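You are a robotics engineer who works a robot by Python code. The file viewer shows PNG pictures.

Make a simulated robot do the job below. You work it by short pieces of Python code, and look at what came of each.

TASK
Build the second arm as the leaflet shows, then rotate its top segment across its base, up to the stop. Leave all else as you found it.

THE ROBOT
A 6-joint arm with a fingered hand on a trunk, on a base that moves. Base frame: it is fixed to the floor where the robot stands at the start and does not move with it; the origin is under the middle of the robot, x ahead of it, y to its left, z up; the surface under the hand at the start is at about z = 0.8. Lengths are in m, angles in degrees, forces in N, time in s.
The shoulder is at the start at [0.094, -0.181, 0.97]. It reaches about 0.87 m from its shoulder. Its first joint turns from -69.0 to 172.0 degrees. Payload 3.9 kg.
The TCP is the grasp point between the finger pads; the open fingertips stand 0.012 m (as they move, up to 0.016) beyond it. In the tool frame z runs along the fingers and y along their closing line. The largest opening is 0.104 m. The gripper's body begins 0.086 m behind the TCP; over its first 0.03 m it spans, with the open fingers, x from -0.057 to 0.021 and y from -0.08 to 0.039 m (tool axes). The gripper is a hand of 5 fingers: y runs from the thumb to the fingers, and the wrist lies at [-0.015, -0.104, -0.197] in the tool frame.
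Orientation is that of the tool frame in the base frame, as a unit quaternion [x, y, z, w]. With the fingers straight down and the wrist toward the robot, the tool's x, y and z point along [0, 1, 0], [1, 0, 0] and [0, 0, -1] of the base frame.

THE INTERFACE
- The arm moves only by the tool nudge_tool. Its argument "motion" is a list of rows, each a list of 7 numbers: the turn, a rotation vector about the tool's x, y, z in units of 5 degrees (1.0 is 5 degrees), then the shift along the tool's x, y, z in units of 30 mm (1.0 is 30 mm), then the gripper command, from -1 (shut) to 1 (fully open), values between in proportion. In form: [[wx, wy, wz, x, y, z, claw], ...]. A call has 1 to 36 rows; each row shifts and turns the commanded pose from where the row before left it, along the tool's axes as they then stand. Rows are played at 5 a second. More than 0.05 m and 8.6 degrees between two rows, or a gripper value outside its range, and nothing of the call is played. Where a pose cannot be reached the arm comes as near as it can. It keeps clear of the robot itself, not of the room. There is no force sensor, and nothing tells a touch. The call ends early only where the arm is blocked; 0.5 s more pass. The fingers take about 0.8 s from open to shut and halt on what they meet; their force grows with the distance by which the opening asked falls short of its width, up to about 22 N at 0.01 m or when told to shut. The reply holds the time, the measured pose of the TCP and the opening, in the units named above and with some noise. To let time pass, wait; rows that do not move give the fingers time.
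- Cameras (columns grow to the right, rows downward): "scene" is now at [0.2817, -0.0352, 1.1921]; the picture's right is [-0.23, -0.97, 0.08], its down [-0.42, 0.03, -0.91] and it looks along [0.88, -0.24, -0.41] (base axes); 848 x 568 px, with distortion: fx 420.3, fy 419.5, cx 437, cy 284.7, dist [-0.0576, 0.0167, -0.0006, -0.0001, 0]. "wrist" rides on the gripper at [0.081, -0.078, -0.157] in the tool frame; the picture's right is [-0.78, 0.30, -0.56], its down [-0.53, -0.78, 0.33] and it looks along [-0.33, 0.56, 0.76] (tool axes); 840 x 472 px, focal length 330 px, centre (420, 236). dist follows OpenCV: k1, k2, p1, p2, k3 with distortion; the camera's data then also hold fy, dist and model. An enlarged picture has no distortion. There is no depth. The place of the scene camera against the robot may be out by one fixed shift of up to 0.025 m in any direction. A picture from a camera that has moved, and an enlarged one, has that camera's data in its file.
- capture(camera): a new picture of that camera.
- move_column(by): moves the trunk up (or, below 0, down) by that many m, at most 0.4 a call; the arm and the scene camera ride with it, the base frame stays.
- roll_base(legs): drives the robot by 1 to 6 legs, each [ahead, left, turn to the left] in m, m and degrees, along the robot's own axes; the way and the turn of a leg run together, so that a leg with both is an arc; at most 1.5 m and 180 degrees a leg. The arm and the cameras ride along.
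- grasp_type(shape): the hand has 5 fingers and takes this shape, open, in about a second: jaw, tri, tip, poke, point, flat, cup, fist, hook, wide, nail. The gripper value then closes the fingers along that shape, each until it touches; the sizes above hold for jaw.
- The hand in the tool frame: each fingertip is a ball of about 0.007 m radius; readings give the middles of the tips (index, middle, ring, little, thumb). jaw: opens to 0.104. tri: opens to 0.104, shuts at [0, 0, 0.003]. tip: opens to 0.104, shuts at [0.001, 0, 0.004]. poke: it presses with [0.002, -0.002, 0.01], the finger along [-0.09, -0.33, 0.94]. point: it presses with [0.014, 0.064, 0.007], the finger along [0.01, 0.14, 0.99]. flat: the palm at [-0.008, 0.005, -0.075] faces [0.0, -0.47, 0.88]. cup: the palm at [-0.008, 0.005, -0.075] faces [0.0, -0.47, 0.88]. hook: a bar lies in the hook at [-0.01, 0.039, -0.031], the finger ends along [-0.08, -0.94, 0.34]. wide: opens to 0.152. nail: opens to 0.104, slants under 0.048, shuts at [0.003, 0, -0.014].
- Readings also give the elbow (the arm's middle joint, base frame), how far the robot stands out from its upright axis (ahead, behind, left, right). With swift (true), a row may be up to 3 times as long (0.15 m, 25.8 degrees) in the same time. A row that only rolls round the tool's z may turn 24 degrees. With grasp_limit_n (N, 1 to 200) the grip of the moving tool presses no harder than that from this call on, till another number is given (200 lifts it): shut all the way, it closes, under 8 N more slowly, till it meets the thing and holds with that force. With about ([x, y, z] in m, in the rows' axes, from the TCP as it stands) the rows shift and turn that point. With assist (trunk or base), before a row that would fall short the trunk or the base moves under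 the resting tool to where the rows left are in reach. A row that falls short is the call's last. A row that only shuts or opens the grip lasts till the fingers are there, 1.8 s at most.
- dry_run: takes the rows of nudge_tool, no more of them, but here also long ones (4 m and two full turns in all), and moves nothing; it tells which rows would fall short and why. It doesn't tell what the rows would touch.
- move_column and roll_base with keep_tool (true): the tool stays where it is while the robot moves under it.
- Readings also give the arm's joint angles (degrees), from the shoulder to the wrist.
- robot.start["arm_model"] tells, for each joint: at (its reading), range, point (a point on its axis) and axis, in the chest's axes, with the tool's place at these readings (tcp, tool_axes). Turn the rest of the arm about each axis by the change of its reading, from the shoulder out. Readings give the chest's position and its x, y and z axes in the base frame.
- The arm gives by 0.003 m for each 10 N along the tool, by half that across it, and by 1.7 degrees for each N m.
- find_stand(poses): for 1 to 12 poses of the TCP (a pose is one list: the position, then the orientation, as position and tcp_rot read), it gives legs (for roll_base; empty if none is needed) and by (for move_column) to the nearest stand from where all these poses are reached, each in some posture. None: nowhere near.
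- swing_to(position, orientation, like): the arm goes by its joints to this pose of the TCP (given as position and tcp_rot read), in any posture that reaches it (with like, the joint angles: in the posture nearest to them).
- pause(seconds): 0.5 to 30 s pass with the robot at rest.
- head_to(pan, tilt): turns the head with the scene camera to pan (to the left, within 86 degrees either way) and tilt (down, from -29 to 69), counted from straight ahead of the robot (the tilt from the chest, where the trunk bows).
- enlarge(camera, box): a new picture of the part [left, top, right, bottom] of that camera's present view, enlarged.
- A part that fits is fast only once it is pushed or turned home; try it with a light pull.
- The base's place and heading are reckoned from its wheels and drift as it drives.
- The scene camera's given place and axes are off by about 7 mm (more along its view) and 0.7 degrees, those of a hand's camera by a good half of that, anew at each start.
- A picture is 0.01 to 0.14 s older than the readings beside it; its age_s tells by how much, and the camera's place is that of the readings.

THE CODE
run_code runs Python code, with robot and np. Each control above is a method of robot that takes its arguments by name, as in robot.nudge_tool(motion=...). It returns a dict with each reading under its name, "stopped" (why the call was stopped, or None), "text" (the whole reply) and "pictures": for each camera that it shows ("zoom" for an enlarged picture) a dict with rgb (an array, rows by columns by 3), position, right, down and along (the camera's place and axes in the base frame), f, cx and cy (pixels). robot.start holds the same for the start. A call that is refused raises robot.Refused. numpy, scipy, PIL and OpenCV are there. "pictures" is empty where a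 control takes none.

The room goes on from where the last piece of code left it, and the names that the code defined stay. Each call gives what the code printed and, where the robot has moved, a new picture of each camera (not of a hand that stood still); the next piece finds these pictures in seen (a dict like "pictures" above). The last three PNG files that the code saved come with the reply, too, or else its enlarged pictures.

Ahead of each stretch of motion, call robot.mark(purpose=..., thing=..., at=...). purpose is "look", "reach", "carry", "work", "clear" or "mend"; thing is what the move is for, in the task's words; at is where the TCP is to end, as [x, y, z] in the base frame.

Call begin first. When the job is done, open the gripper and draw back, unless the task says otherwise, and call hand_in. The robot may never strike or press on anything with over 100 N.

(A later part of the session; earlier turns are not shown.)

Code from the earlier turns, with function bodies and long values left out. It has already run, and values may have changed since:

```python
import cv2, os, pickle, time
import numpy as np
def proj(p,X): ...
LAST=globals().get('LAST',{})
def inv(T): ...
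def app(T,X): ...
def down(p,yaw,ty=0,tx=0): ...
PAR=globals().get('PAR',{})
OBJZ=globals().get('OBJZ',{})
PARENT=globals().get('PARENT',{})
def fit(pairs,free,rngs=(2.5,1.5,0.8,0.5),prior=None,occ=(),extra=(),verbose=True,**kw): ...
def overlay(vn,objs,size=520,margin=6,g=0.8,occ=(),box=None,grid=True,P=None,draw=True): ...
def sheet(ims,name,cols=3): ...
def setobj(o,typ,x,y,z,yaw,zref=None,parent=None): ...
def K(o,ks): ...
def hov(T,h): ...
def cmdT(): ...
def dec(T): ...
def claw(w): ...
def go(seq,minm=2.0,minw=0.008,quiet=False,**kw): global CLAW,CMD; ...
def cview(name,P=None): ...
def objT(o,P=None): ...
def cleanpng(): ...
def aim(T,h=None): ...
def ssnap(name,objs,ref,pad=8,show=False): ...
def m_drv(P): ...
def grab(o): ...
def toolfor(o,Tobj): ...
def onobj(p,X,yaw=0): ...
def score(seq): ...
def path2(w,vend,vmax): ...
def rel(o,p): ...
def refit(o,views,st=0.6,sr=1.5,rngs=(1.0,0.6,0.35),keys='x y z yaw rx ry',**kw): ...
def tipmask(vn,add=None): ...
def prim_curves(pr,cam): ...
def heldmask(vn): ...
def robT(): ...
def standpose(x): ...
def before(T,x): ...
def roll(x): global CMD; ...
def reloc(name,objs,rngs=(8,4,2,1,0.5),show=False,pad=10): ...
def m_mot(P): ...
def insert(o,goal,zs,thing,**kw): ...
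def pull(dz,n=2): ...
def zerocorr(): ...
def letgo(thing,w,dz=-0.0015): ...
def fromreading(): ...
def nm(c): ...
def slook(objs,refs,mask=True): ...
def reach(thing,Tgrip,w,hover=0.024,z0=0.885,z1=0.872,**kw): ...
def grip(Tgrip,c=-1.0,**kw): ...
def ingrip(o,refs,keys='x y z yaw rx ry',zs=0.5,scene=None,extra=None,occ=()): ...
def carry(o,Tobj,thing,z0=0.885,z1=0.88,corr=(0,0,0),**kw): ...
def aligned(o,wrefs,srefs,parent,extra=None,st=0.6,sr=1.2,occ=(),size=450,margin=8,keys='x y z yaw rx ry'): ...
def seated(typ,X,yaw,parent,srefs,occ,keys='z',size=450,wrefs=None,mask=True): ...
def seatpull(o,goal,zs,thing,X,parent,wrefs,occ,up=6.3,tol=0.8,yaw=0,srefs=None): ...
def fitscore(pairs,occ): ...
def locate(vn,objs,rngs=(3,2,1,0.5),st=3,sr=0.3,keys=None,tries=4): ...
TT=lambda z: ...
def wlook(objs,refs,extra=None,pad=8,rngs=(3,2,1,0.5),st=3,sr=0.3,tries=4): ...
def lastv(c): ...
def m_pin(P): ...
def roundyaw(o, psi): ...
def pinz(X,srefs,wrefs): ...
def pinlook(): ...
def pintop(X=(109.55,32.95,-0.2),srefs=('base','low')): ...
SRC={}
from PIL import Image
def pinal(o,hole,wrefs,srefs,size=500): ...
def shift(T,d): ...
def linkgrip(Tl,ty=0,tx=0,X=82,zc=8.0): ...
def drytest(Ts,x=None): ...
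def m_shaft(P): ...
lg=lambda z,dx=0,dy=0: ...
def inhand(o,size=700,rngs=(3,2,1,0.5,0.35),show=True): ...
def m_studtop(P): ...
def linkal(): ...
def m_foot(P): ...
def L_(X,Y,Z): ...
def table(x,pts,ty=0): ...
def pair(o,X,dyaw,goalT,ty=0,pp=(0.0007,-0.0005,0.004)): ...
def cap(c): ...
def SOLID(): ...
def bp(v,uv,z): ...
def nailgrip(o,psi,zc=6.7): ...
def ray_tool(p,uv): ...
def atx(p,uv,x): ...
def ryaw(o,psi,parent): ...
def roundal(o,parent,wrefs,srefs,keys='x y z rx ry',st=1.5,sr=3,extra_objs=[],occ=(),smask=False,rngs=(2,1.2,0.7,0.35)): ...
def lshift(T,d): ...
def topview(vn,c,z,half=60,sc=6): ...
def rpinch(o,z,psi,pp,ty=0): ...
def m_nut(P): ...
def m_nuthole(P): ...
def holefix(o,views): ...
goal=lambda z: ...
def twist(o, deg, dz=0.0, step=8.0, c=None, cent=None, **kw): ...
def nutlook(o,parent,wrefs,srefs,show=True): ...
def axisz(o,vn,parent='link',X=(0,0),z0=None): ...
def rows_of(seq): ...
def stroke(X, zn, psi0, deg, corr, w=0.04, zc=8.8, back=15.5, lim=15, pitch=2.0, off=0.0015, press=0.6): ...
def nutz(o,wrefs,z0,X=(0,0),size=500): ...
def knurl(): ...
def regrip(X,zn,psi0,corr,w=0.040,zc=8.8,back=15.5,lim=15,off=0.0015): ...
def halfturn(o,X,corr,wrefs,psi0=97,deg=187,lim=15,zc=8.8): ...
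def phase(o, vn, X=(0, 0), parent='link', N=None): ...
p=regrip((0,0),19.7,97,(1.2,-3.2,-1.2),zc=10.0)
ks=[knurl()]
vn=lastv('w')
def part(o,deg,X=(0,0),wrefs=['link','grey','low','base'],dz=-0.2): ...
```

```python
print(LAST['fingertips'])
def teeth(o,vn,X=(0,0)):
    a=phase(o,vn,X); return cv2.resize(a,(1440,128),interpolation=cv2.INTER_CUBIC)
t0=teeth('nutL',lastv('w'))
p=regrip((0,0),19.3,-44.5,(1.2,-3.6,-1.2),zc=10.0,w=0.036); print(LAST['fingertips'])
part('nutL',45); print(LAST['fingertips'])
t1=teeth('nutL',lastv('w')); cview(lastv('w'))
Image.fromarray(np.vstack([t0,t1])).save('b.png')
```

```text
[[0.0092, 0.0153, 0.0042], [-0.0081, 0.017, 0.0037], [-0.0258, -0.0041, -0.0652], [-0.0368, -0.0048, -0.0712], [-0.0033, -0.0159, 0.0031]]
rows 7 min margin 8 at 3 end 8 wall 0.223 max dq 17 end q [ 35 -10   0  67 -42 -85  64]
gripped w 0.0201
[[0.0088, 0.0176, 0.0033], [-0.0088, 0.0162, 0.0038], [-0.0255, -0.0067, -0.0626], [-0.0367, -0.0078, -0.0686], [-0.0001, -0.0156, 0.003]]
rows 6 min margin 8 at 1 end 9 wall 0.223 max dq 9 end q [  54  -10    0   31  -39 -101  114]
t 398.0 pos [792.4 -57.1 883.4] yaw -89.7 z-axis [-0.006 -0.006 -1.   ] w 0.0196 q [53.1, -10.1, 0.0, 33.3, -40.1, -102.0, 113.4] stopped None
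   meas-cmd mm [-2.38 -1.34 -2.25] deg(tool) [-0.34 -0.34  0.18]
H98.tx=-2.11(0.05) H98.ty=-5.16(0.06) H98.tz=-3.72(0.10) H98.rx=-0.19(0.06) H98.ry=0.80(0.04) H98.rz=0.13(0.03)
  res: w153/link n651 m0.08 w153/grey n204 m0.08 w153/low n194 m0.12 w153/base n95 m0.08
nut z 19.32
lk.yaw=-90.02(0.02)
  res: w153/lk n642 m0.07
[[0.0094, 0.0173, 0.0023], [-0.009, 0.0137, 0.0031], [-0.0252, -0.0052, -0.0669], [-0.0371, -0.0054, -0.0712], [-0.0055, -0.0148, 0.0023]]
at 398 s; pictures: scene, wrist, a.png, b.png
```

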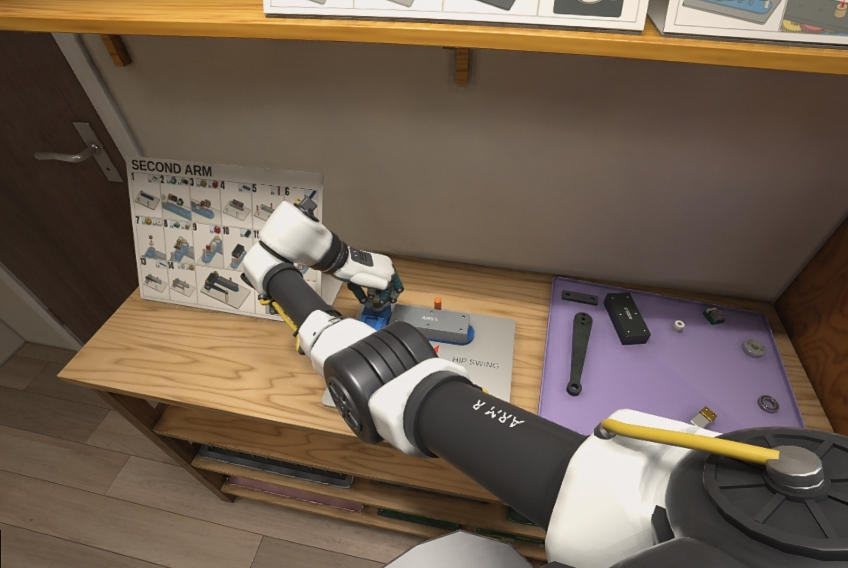

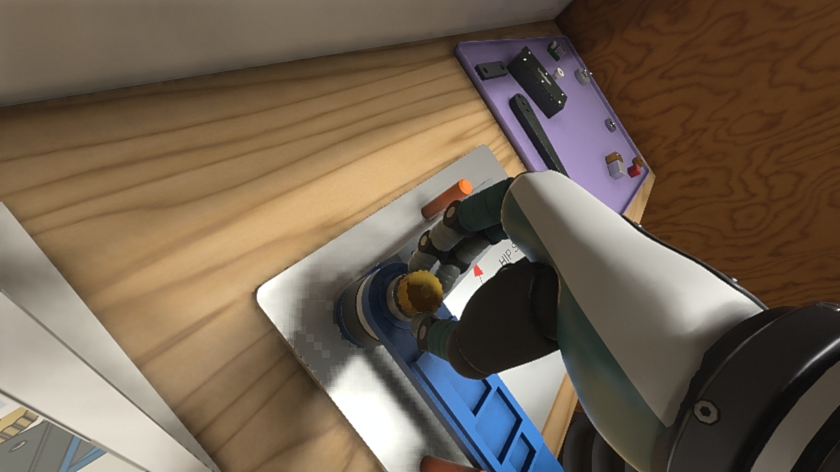

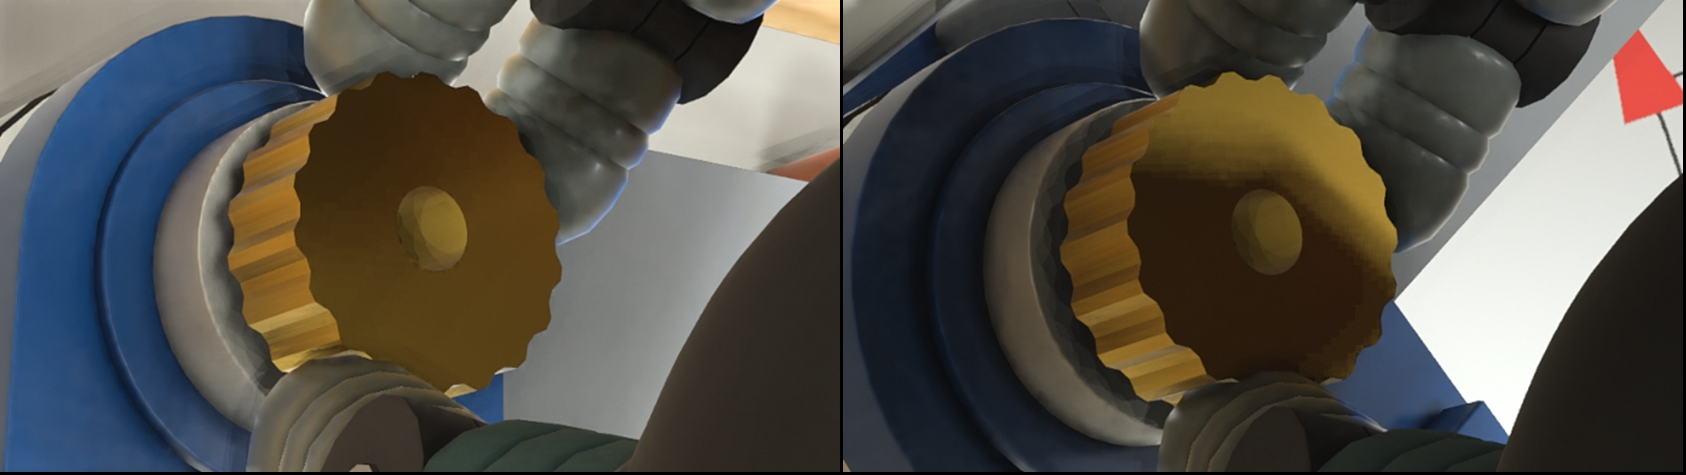

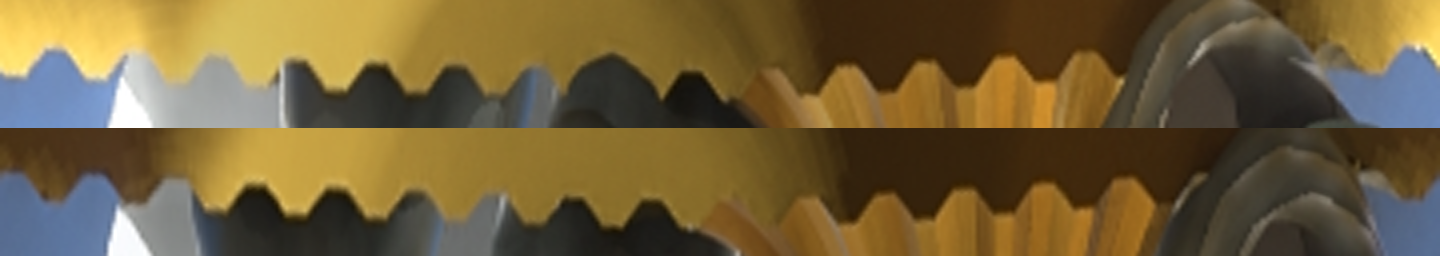

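```python
twist(None,-10,dz=0,step=5,cent=p,grasp_limit_n=200)
im=nutz('nutL',['link','grey','low','base'],19.3,size=400); vn=lastv('w')
setobj('lk','link',PAR['link.x'],PAR['link.y'],PAR['link.z'],PAR['link.yaw'],parent='base'); fit([(vn,'lk')],['lk.yaw'],rngs=(2,1,0.5),occ=['nutL'])
print(LAST['fingertips'])
t2=teeth('nutL',vn); cview(vn)
cleanpng(); Image.fromarray(np.vstack([t0,t1,t2])).save('b.png')
```

```text
rows 2 min margin 3 at 1 end 3 wall 0.207 max dq 11 end q [ 64  -9   0  14 -34 -99 127]
t 398.8 pos [791.8 -55.8 884.7] yaw -99.8 z-axis [-0.    -0.004 -1.   ] w 0.0179 q [60.6, -9.4, 0.0, 19.5, -34.7, -102.0, 126.1] stopped None
   meas-cmd mm [-3.24 -0.02 -0.95] deg(tool) [-0.23  0.02  0.28]
H99.tx=-2.70(0.05) H99.ty=-4.31(0.05) H99.tz=-3.68(0.10) H99.rx=-0.28(0.03) H99.ry=0.60(0.05) H99.rz=0.12(0.03)
  res: w154/link n835 m0.08 w154/grey n293 m0.12 w154/low n186 m0.10 w154/base n74 m0.18
nut z 19.08
lk.yaw=-90.02(0.01)
  res: w154/lk n842 m0.08
[[0.0094, 0.0173, 0.0023], [-0.009, 0.0137, 0.0031], [-0.0252, -0.0052, -0.0669], [-0.0371, -0.0054, -0.0712], [-0.0055, -0.0148, 0.0023]]
at 399 s; pictures: scene, wrist, b.png
```

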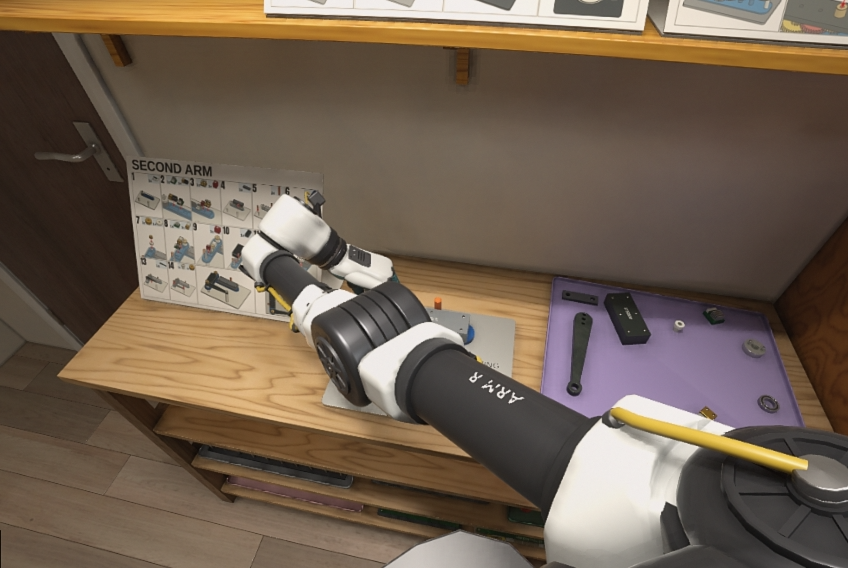

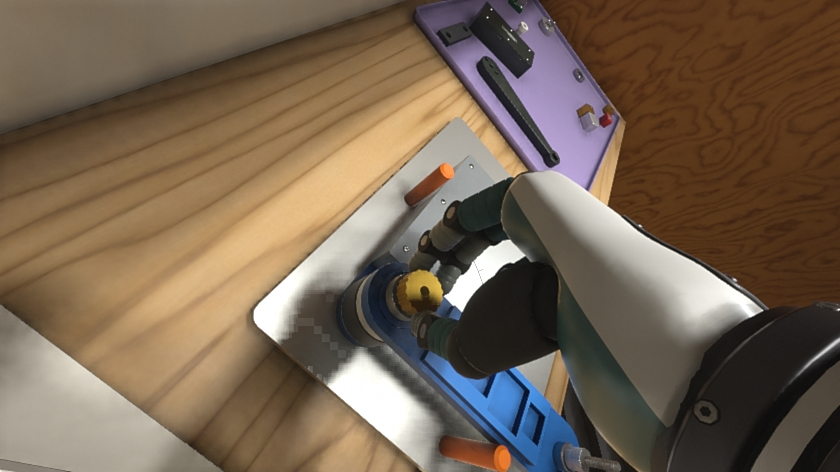

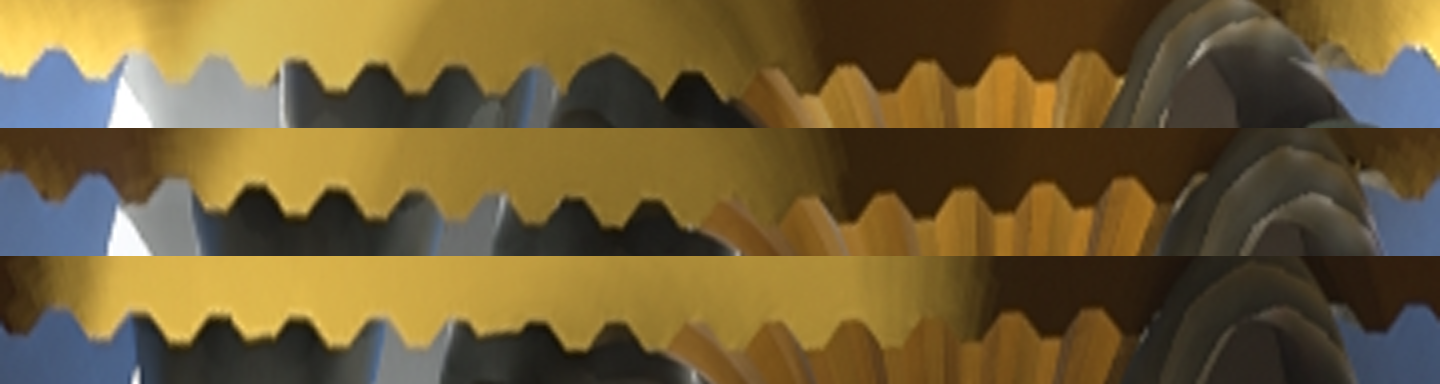

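```python
p=regrip((0,0),19.2,60,(1.0,-3.4,-1.5),zc=10.0,w=0.038,lim=200); print(LAST['fingertips'])
im=nutz('nutL',['link','grey','low','base'],19.3,size=400); t3=teeth('nutL',lastv('w')); cview(lastv('w'))
part('nutL',50); print(LAST['fingertips'])
t4=teeth('nutL',lastv('w')); cview(lastv('w'))
Image.fromarray(np.vstack([t2,t3,t4])).save('b.png')
```

```text
rows 15 min margin -1 at 0 end 30 wall 0.146 max dq 23 end q [ 34  11   0  79  35 -85 -41]
Traceback (most recent call last):
  File "code189", line 1, in <module>
    p=regrip((0,0),19.2,60,(1.0,-3.4,-1.5),zc=10.0,w=0.038,lim=200); print(LAST['fingertips'])
  File "code180", line 9, in regrip
    go(seq,grasp_limit_n=lim,quiet=True); print('gripped w',LAST['width']); return p
    ~~^^^^^^^^^^^^^^^^^^^^^^^^^^^^^^^^^^
AssertionError: path refused by my own check
at 399 s; pictures: none, as the robot has not moved
```

```python
def regrip(X,zn,psi0,corr,w=0.040,zc=8.8,back=15.5,lim=15,off=0.0015,minm=2):
    p=L_(X[0],X[1],zn+zc)+[0,0,0.0035]-np.array(corr)*1e-3; ps=dec(cmdT())[3]
    n=int(np.ceil((psi0-ps-5)/back)); T1=down(p,ps+5)
    seq=[(cmdT(),claw(w)),(T1,claw(w))]+[(down(p,ps+5+(psi0-ps-5)*i/n),claw(w)) for i in range(1,n+1)]
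    Te=down(p,psi0); Te[:3,3]-=Te[:3,1]*off
    seq+=[(Te,claw(w-0.006)),(Te,-1.0)]
    go(seq,grasp_limit_n=lim,quiet=True,minm=minm); print('gripped w',LAST['width']); return p
p=regrip((0,0),19.2,60,(1.0,-3.4,-1.5),zc=10.0,w=0.038,lim=200,minm=-2); print(LAST['fingertips'])
im=nutz('nutL',['link','grey','low','base'],19.3,size=400); t3=teeth('nutL',lastv('w')); cview(lastv('w'))
part('nutL',50); print(LAST['fingertips'])
t4=teeth('nutL',lastv('w')); cview(lastv('w'))
Image.fromarray(np.vstack([t2,t3,t4])).save('b.png')
```

```text
rows 14 min margin -1 at 0 end 30 wall 0.145 max dq 18 end q [ 34  11   0  79  35 -85 -41]
gripped w 0.018
[[0.0101, 0.0174, 0.0047], [-0.0092, 0.0191, 0.004], [-0.0258, -0.0069, -0.0581], [-0.0357, -0.008, -0.0649], [0.0015, -0.0143, 0.003]]
H100.tx=-0.65(0.06) H100.ty=-4.75(0.06) H100.tz=-3.21(0.10) H100.rx=0.60(0.06) H100.ry=0.05(0.06) H100.rz=-0.04(0.03)
  res: w155/link n1110 m0.05 w155/grey n167 m0.10 w155/low n68 m0.11 w155/base n57 m0.15
nut z 19.11
rows 6 min margin 17 at 5 end 17 wall 0.137 max dq 8 end q [ 27  -1   0  86  -6 -76   8]
t 405.3 pos [791.6 -56.9 883.6] yaw 10.2 z-axis [-0.003  0.003 -1.   ] w 0.0166 q [26.2, -1.4, 0.0, 87.4, -5.9, -75.9, 7.3] stopped None
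   meas-cmd mm [-1.92  0.82 -2.25] deg(tool) [ 0.15  0.18 -0.23]
H101.tx=-1.31(0.06) H101.ty=-2.76(0.05) H101.tz=-2.93(0.11) H101.rx=0.42(0.05) H101.ry=0.17(0.10) H101.rz=0.66(0.03)
  res: w156/link n803 m0.09 w156/grey n144 m0.10 w156/low n54 m0.09 w156/base n49 m0.15
nut z 19.44
lk.yaw=-90.05(0.02)
  res: w156/lk n823 m0.10
[[0.01, 0.0151, 0.004], [-0.0092, 0.0191, 0.004], [-0.0256, -0.004, -0.0656], [-0.037, -0.0055, -0.0712], [-0.0051, -0.0131, 0.0025]]
at 405 s; pictures: scene, wrist, a.png, b.png
```

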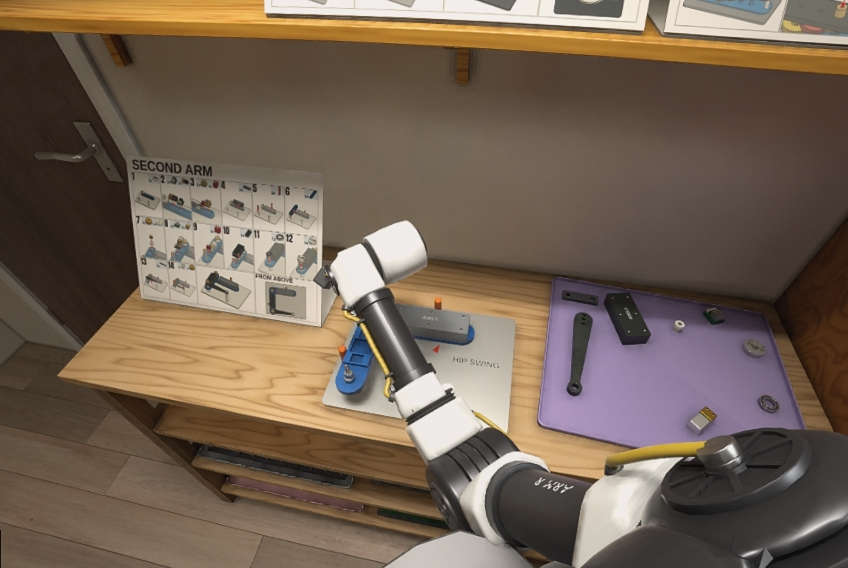

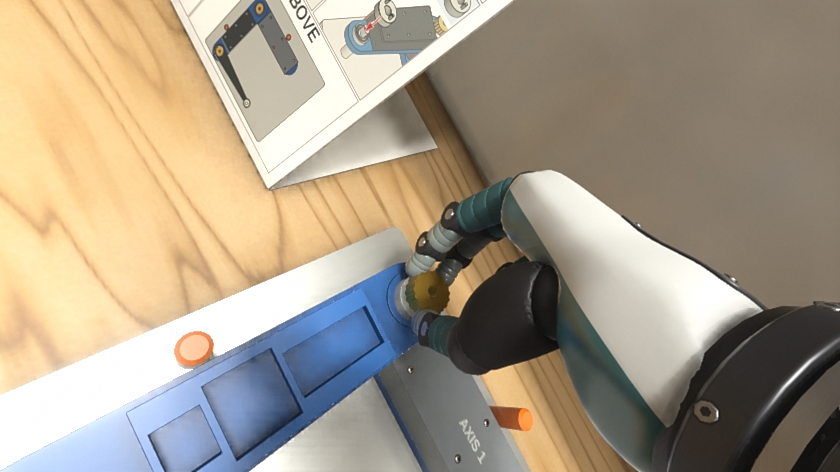

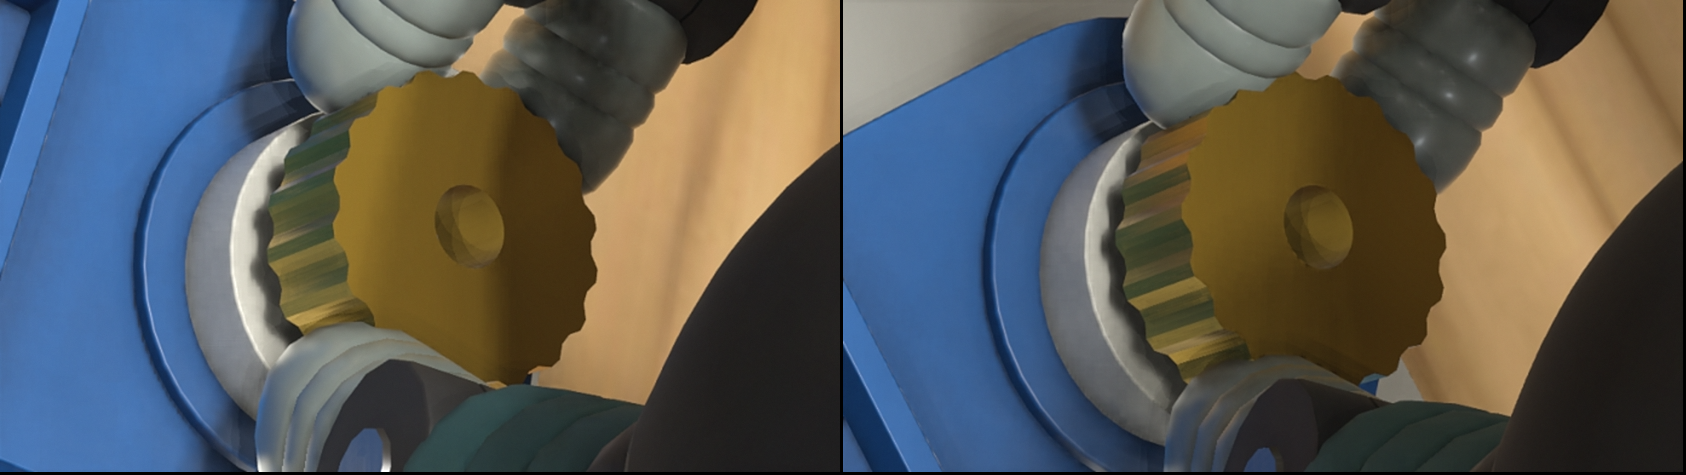

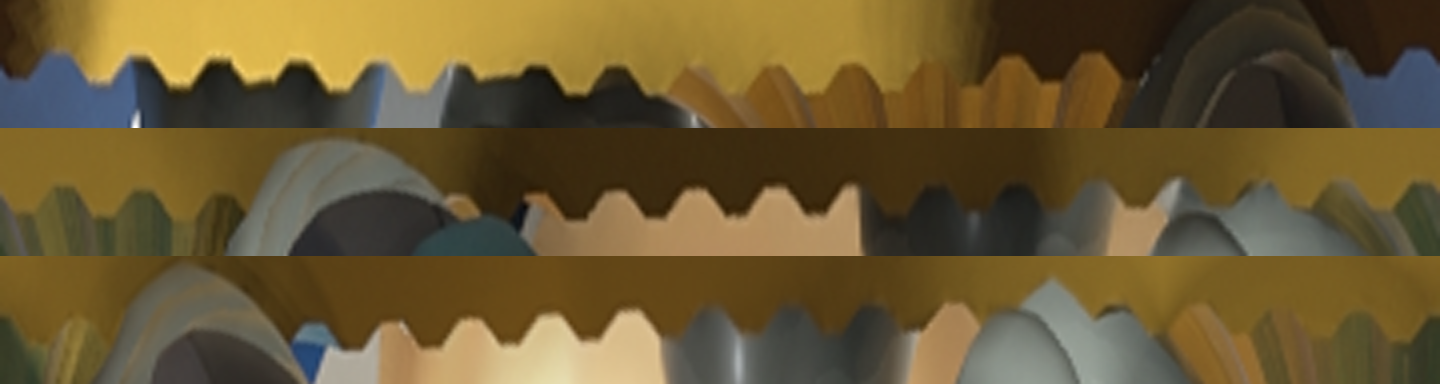

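```python
def toothphase(o,vn,X=(0,0)):
    a=phase(o,vn,X).astype(float); g=np.abs(np.diff(cv2.GaussianBlur(a,(0,0),1),axis=0)).sum(2); r=g[6:-6].argmax(0).astype(float); r-=cv2.blur(np.r_[r,r,r][None],(20,1))[0,360:720]
    r=np.clip(r,-12,12); c=(r*np.exp(1j*np.radians(np.arange(360)*18))).sum(); return round(np.degrees(np.angle(c))/18%20,1),round(abs(c)/360,1)
print([(v,toothphase('nutL',v)) for v in ('w152','w153','w154','w155','w156')]); cview('w156')
part('nutL',10,dz=0); print(LAST['fingertips'], toothphase('nutL',lastv('w'))); v=cview(lastv('w'))
```

```text
[('w152', (np.float64(2.9), np.float64(3.1))), ('w153', (np.float64(12.6), np.float64(3.4))), ('w154', (np.float64(3.9), np.float64(2.9))), ('w155', (np.float64(3.6), np.float64(2.9))), ('w156', (np.float64(7.8), np.float64(3.0)))]
rows 2 min margin 15 at 1 end 15 wall 0.248 max dq 5 end q [ 27  -4   0  84 -14 -75  18]
t 406.2 pos [793.4 -56.6 884.4] yaw -0.2 z-axis [ 0.003  0.003 -1.   ] w 0.0122 q [26.6, -4.2, 0.0, 85.7, -15.3, -75.7, 17.8] stopped None
   meas-cmd mm [-0.09  0.86 -1.45] deg(tool) [-0.16  0.16  0.23]
H102.tx=2.89(0.06) H102.ty=2.97(0.07) H102.tz=-1.59(0.14) H102.rx=0.35(0.05) H102.ry=-0.13(0.10) H102.rz=0.50(0.03)
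  res: w157/link n599 m0.09 w157/grey n150 m0.07 w157/low n91 m0.11 w157/base n76 m0.17
nut z 19.34
lk.yaw=-90.06(0.02)
  res: w157/lk n615 m0.10
[[0.0076, 0.0097, 0.003], [-0.0093, 0.0167, 0.0045], [-0.0256, -0.004, -0.0656], [-0.037, -0.0055, -0.0712], [0.0107, 0.0054, -0.0045]] (np.float64(14.9), np.float64(0.6))
at 406 s; pictures: scene, wrist, a.png
```

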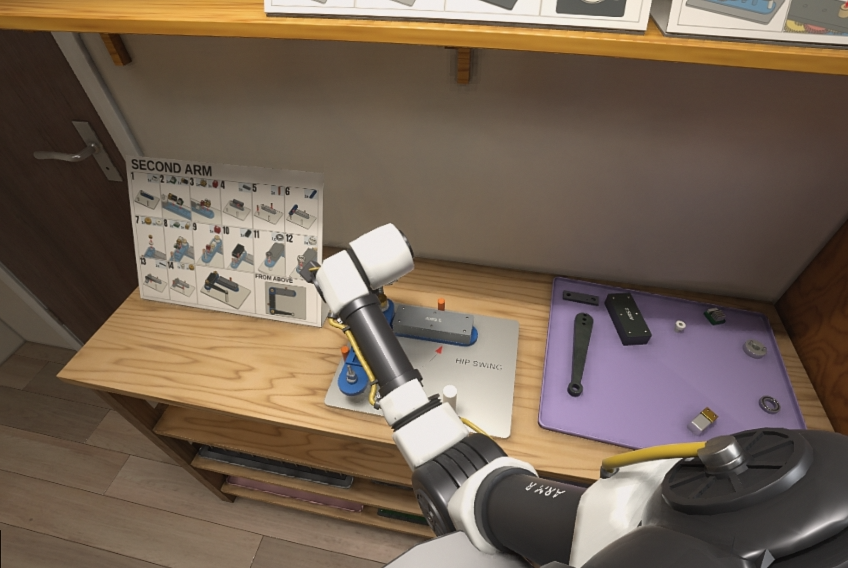

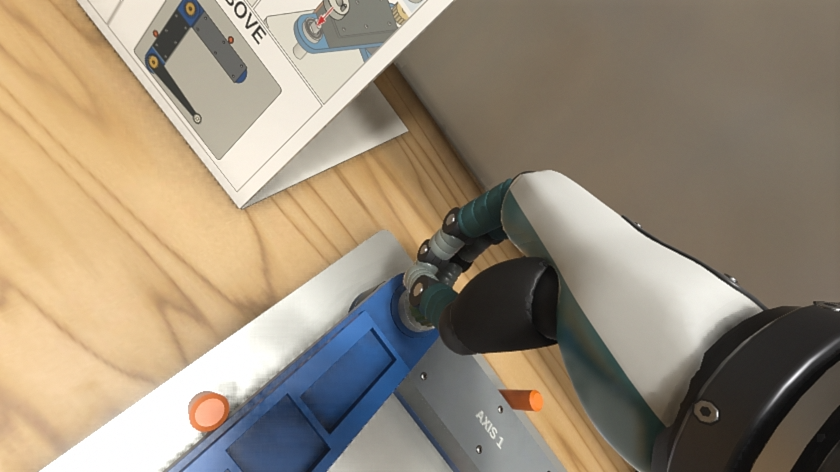

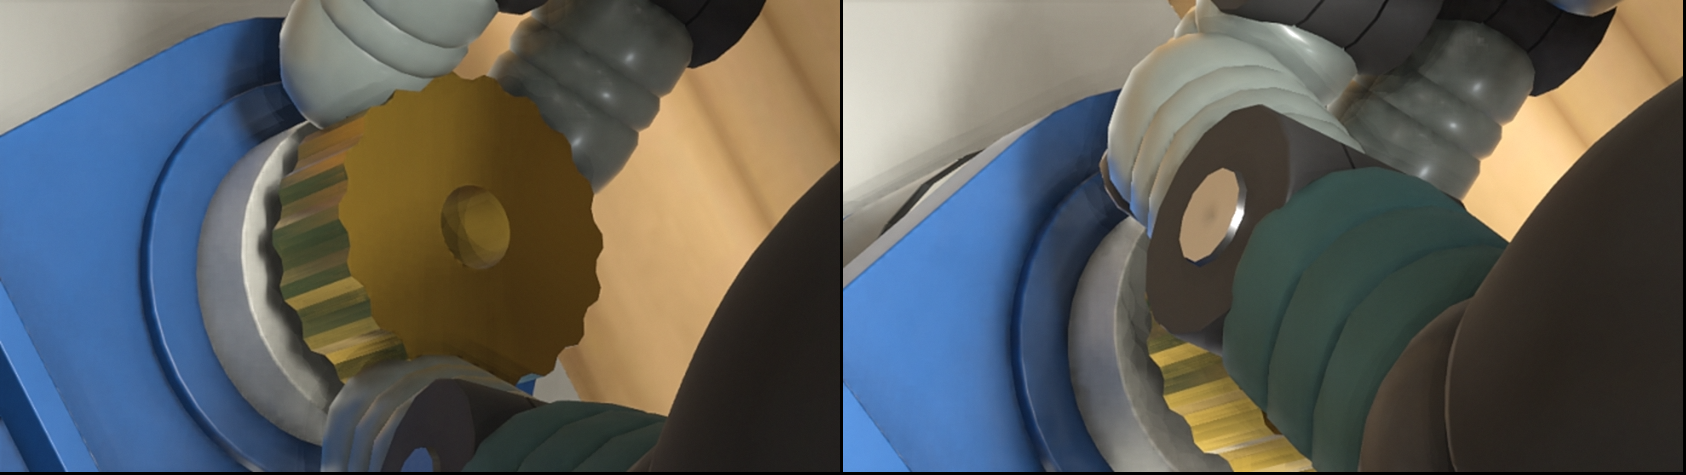

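```python
T0=cmdT(); robot.mark(purpose='mend',thing='gold nut',at=[float(x) for x in hov(T0,0.012)[:3,3]])
go([(hov(T0,0.008),claw(0.012)),(hov(T0,0.014),claw(0.030)),(hov(T0,0.014),claw(0.042)),(hov(T0,0.014),claw(0.042))])
print(LAST['fingertips'])
print({k:round(v,2) for k,v in PAR.items() if k.startswith('base.')}, PARENT.get('base'), OBJZ.get('base'))
vs=nm('s'); ssnap(vs,['base','grey','pin2'],['arm','black','mot2','hub'],pad=10)
cleanpng(); sheet([overlay(vs,['base','grey','low','link','pin1','pin2','arm','black'],size=1300,occ=SOLID())],'m.png')
```

```text
rows 4 min margin 15 at 2 end 15 wall 0.253 max dq 1 end q [ 28  -4   0  86 -14 -78  17]
t 407.6 pos [791.3 -59.1 900.3] yaw -0.4 z-axis [-0.003 -0.003 -1.   ] w 0.0427 q [27.6, -4.1, 0.0, 86.9, -15.4, -78.3, 17.1] stopped None
   meas-cmd mm [-2.19 -1.64  0.45] deg(tool) [ 0.16 -0.16  0.39]
[[0.0089, 0.0284, 0.0044], [-0.0094, 0.0274, 0.0036], [-0.0243, -0.0065, -0.0555], [-0.0373, -0.0081, -0.0628], [-0.0001, -0.0286, 0.0033]]
{'base.x': np.float64(795.8), 'base.y': np.float64(-61.18), 'base.z': np.float64(809.85), 'base.yaw': np.float64(-114.78), 'base.rx': 0.0, 'base.ry': 0.0} None None
s158.tx=0.29(0.24) s158.ty=-0.26(0.19) s158.tz=-0.52(0.24) s158.rx=0.02(0.02) s158.ry=-0.00(0.02) s158.rz=0.03(0.01)
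  res: s158/arm n475 m0.09 s158/black n475 m0.03 s158/mot2 n466 m0.13 s158/hub n261 m0.09
at 408 s; pictures: scene, wrist, m.png
```

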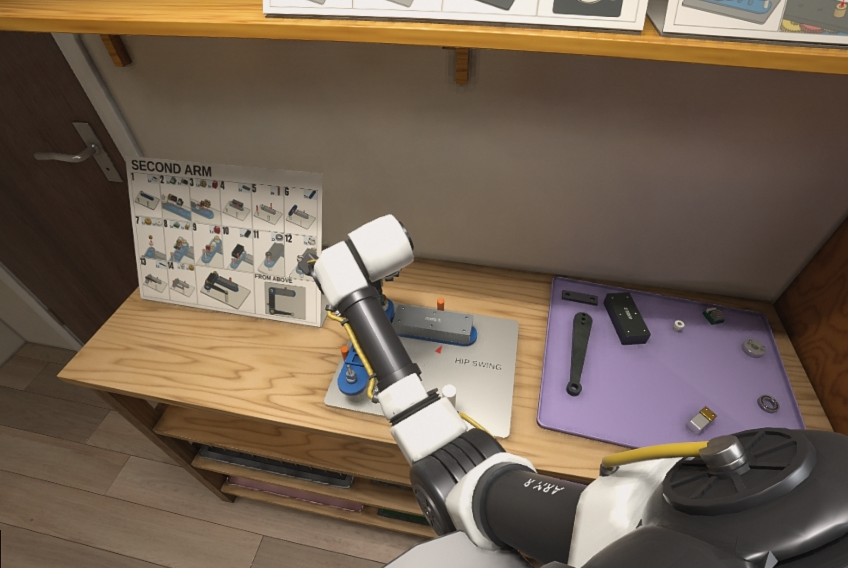

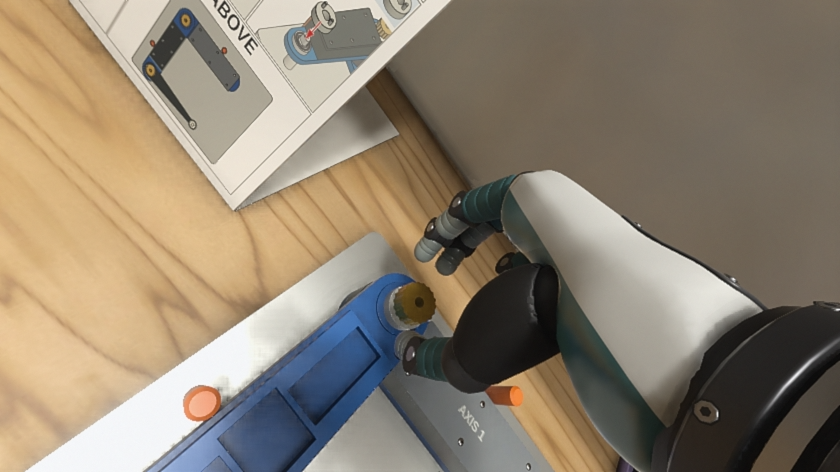

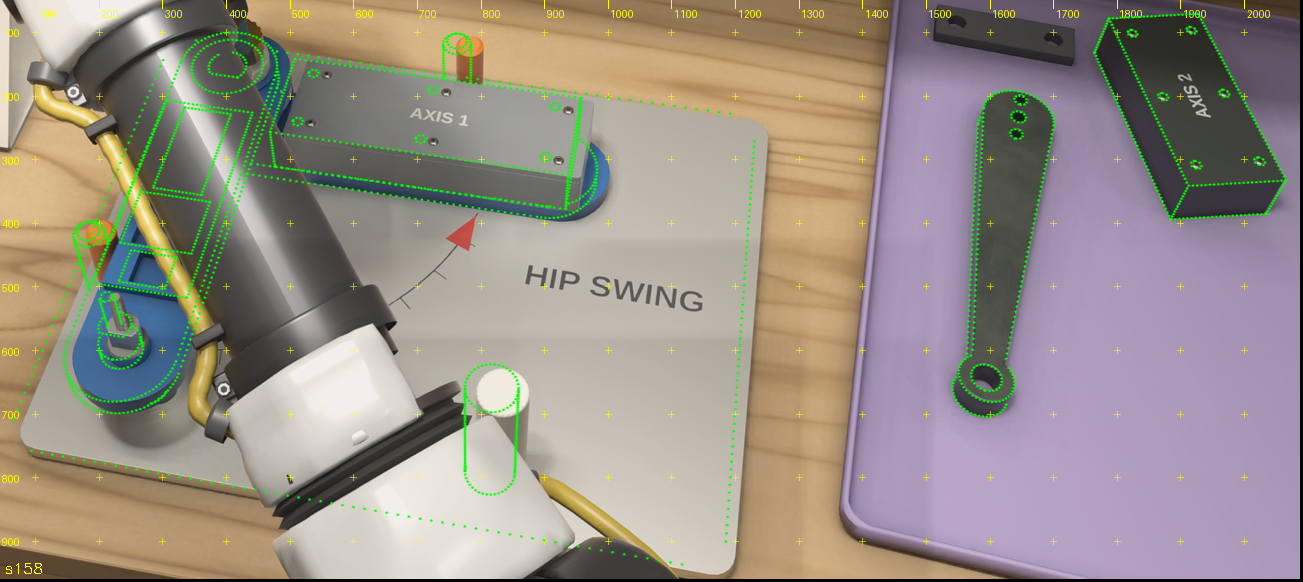

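```python
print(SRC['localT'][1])
B0={k:PAR[k] for k in K('base','x y z yaw')}
PAR['base.x']-=3.0; PAR['base.y']-=6.0
fit([('s158',o) for o in ('grey','pin2','base','low')],K('base','x y yaw'),rngs=(4,2,1,0.5),occ=SOLID())
Rb=objT('base')[:3,:3]
vn=wlook(['nutL','link'],['link','grey','low','base'],pad=10,tries=3)
print('nut z',axisz('nutL',vn,z0=19.2),toothphase('nutL',vn))
t5=teeth('nutL',vn)
cleanpng(); sheet([overlay('s158',['base','grey','low','link','pin1','pin2'],size=800,occ=SOLID()),overlay(vn,['link','nutL','wash','pin1'],size=700,occ=['nutL','wash'])],'m.png',cols=2); Image.fromarray(np.vstack([t3,t4,t5])).save('b.png'); v=cview(vn)
```

```text
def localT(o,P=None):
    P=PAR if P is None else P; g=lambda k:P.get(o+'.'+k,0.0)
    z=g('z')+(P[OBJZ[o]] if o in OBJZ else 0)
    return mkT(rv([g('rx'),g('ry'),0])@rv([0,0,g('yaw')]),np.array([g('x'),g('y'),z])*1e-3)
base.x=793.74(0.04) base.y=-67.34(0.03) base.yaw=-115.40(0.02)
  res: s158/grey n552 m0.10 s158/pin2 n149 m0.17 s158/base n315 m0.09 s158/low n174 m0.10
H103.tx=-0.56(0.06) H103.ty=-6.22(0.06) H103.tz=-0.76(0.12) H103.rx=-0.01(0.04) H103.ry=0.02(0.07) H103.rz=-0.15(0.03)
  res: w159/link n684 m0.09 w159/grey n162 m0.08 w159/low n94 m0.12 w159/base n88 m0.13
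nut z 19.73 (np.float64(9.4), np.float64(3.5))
at 408 s; pictures: m.png, b.png
```

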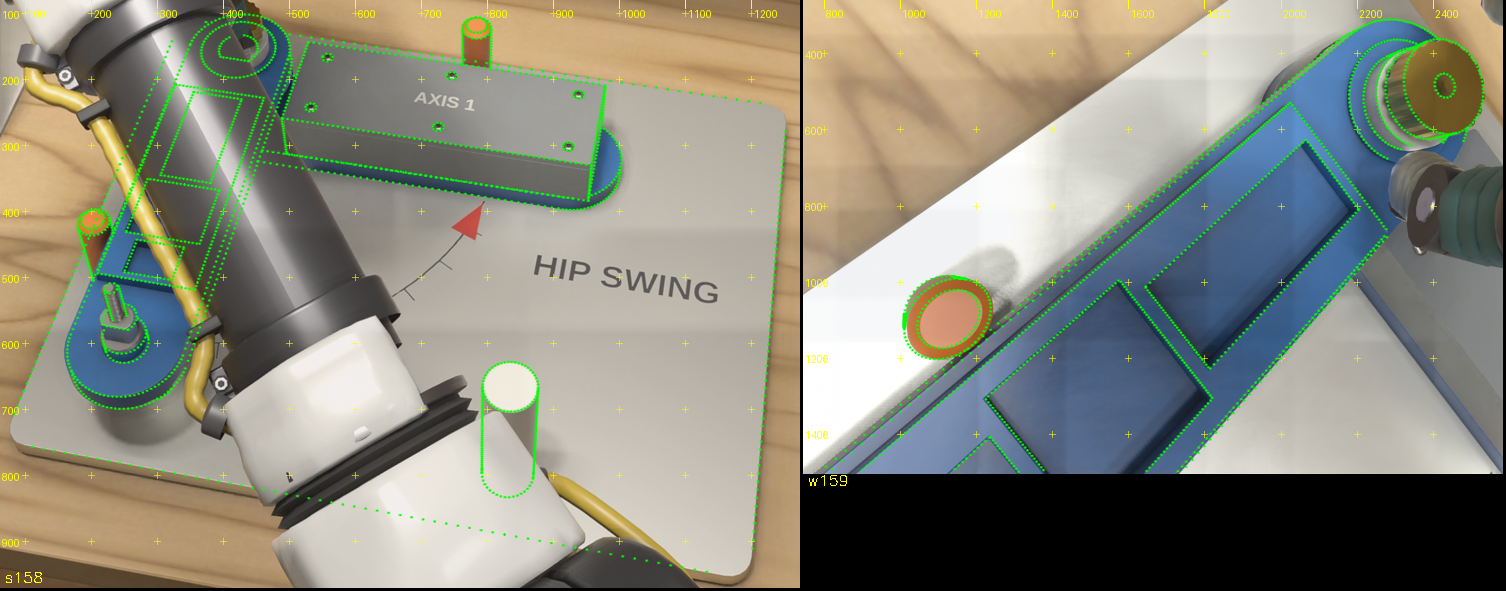

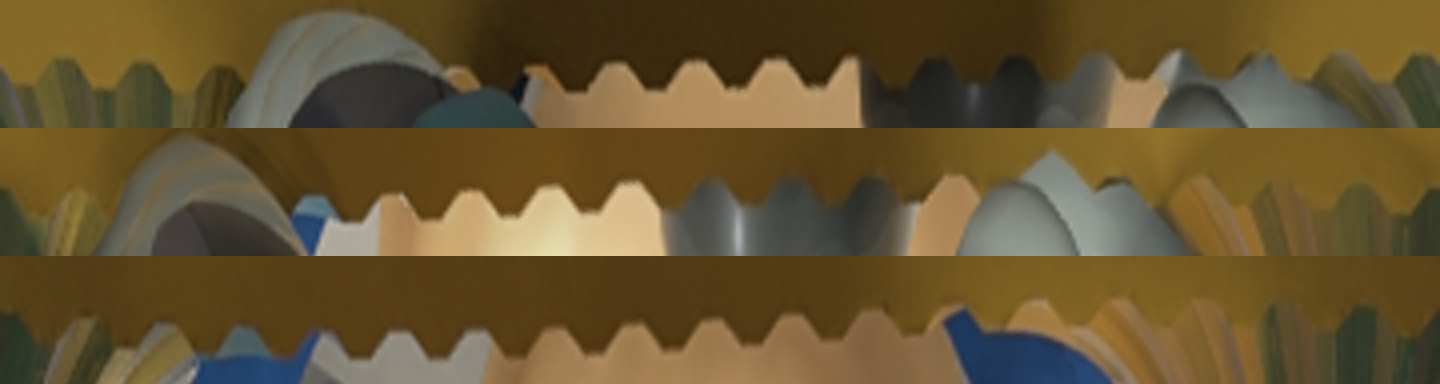

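```python
cview(vn); T=down(L_(0,0,19.2+8.6)+[0,0,0.0035],0); T[:3,3]-=T[:3,1]*0.0015; Tg=aim(T); Tg[:3,3]+=np.array([0,-0.0008,0])*0
robot.mark(purpose='work',thing='gold nut',at=[float(x) for x in Tg[:3,3]])
go([(hov(Tg,0.010),claw(0.042)),(hov(Tg,0.004),claw(0.040)),(Tg,claw(0.036)),(Tg,claw(0.034)),(Tg,-1.0)],grasp_limit_n=200)
print(LAST['fingertips'])
im=nutz('nutL',['link','grey','low','base'],19.4,size=400); ph0=toothphase('nutL',lastv('w')); cview(lastv('w'))
Lk=inv(objT('link'))@objT('TIPS'); print(ph0,(app(Lk,np.array(LAST['fingertips']))*1e3).round(1)[[0,1,4]])
cleanpng(); sheet([im],'m.png')
```

```text
rows 5 min margin 15 at 0 end 15 wall 0.252 max dq 2 end q [ 27  -3   0  85 -14 -75  17]
t 410.3 pos [791.5 -61.6 884. ] yaw -0.2 z-axis [-0.003 -0.003 -1.   ] w 0.0188 q [26.3, -3.6, 0.0, 85.7, -15.0, -75.7, 17.6] stopped None
   meas-cmd mm [-1.48 -0.81  0.09] deg(tool) [ 0.18 -0.18  0.38]
[[0.009, 0.0145, 0.004], [-0.009, 0.017, 0.0038], [-0.0247, -0.0074, -0.0617], [-0.0362, -0.0084, -0.0663], [0.0005, -0.0171, 0.0025]]
H104.tx=-0.33(0.05) H104.ty=-5.62(0.06) H104.tz=-1.21(0.13) H104.rx=-0.02(0.05) H104.ry=-0.01(0.09) H104.rz=-0.17(0.03)
  res: w160/link n632 m0.09 w160/grey n159 m0.08 w160/low n88 m0.10 w160/base n77 m0.16
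nut z 19.68
(np.float64(9.2), np.float64(3.0)) [[ -7.8 -14.3  26.9]
 [-17.8   0.8  27.1]
 [ 17.1   6.9  28.3]]
at 410 s; pictures: scene, wrist, m.png
```

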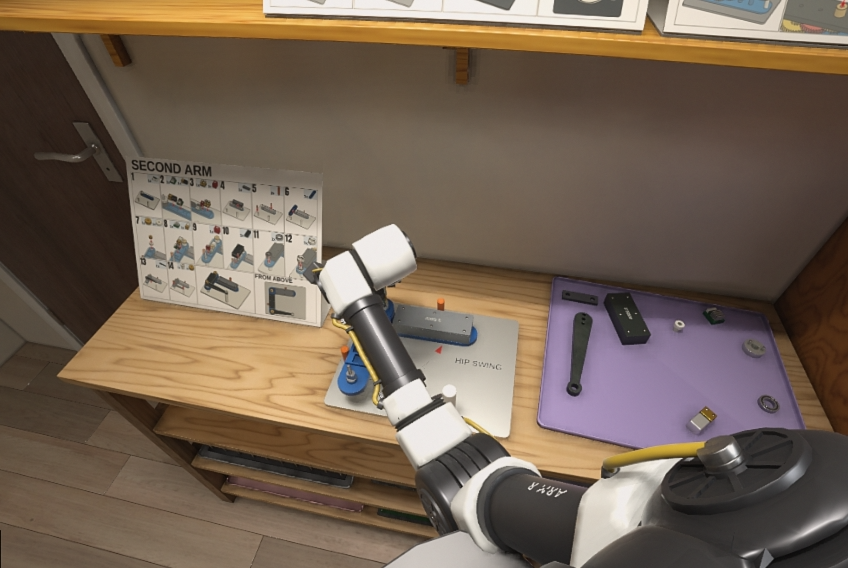

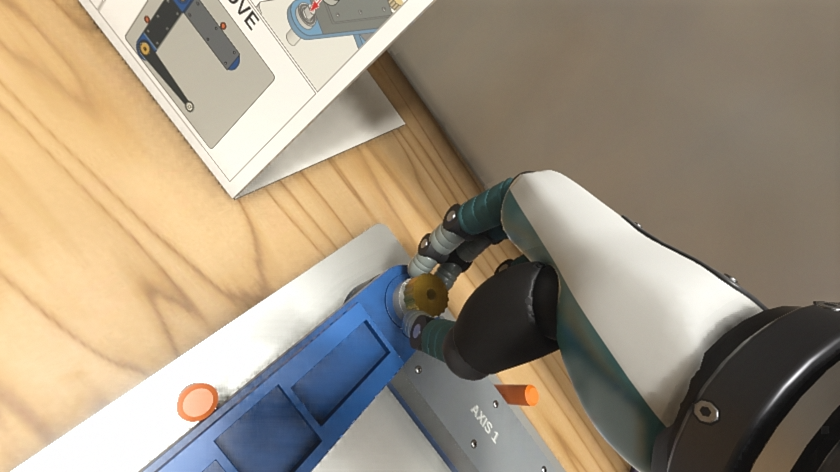

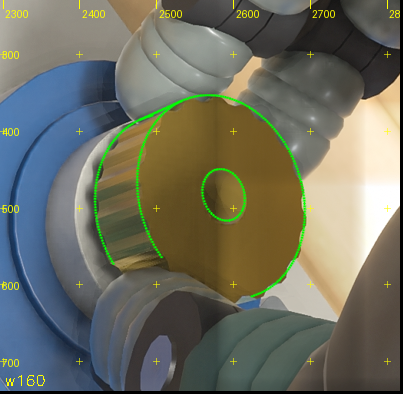

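```python
p=cmdT()[:3,3]+cmdT()[:3,1]*0.001
part('nutL',21,dz=0); print(LAST['fingertips'],toothphase('nutL',lastv('w'))); v=cview(lastv('w'))
```

```text
rows 3 min margin 11 at 2 end 11 wall 0.259 max dq 7 end q [ 29  -7   0  78 -30 -77  39]
t 411.5 pos [792.6 -60.6 883.8] yaw -20.9 z-axis [-0.001  0.002 -1.   ] w 0.0173 q [28.5, -7.9, 0.0, 79.3, -30.8, -77.9, 39.2] stopped None
   meas-cmd mm [-0.45 -0.16 -0.11] deg(tool) [0.11 0.05 0.08]
H105.tx=-0.03(0.05) H105.ty=-3.77(0.06) H105.tz=-1.26(0.13) H105.rx=-0.01(0.04) H105.ry=-0.08(0.07) H105.rz=0.12(0.02)
  res: w161/link n475 m0.10 w161/grey n192 m0.04 w161/low n154 m0.13 w161/base n64 m0.05
nut z 19.82
lk.yaw=-90.08(0.04)
  res: w161/lk n485 m0.09
[[0.0103, 0.0132, 0.0039], [-0.0069, 0.0191, 0.0038], [-0.0251, -0.0045, -0.0648], [-0.0374, -0.006, -0.07], [-0.0011, -0.0155, 0.0026]] (np.float64(8.4), np.float64(2.6))
at 411 s; pictures: scene, wrist, a.png
```

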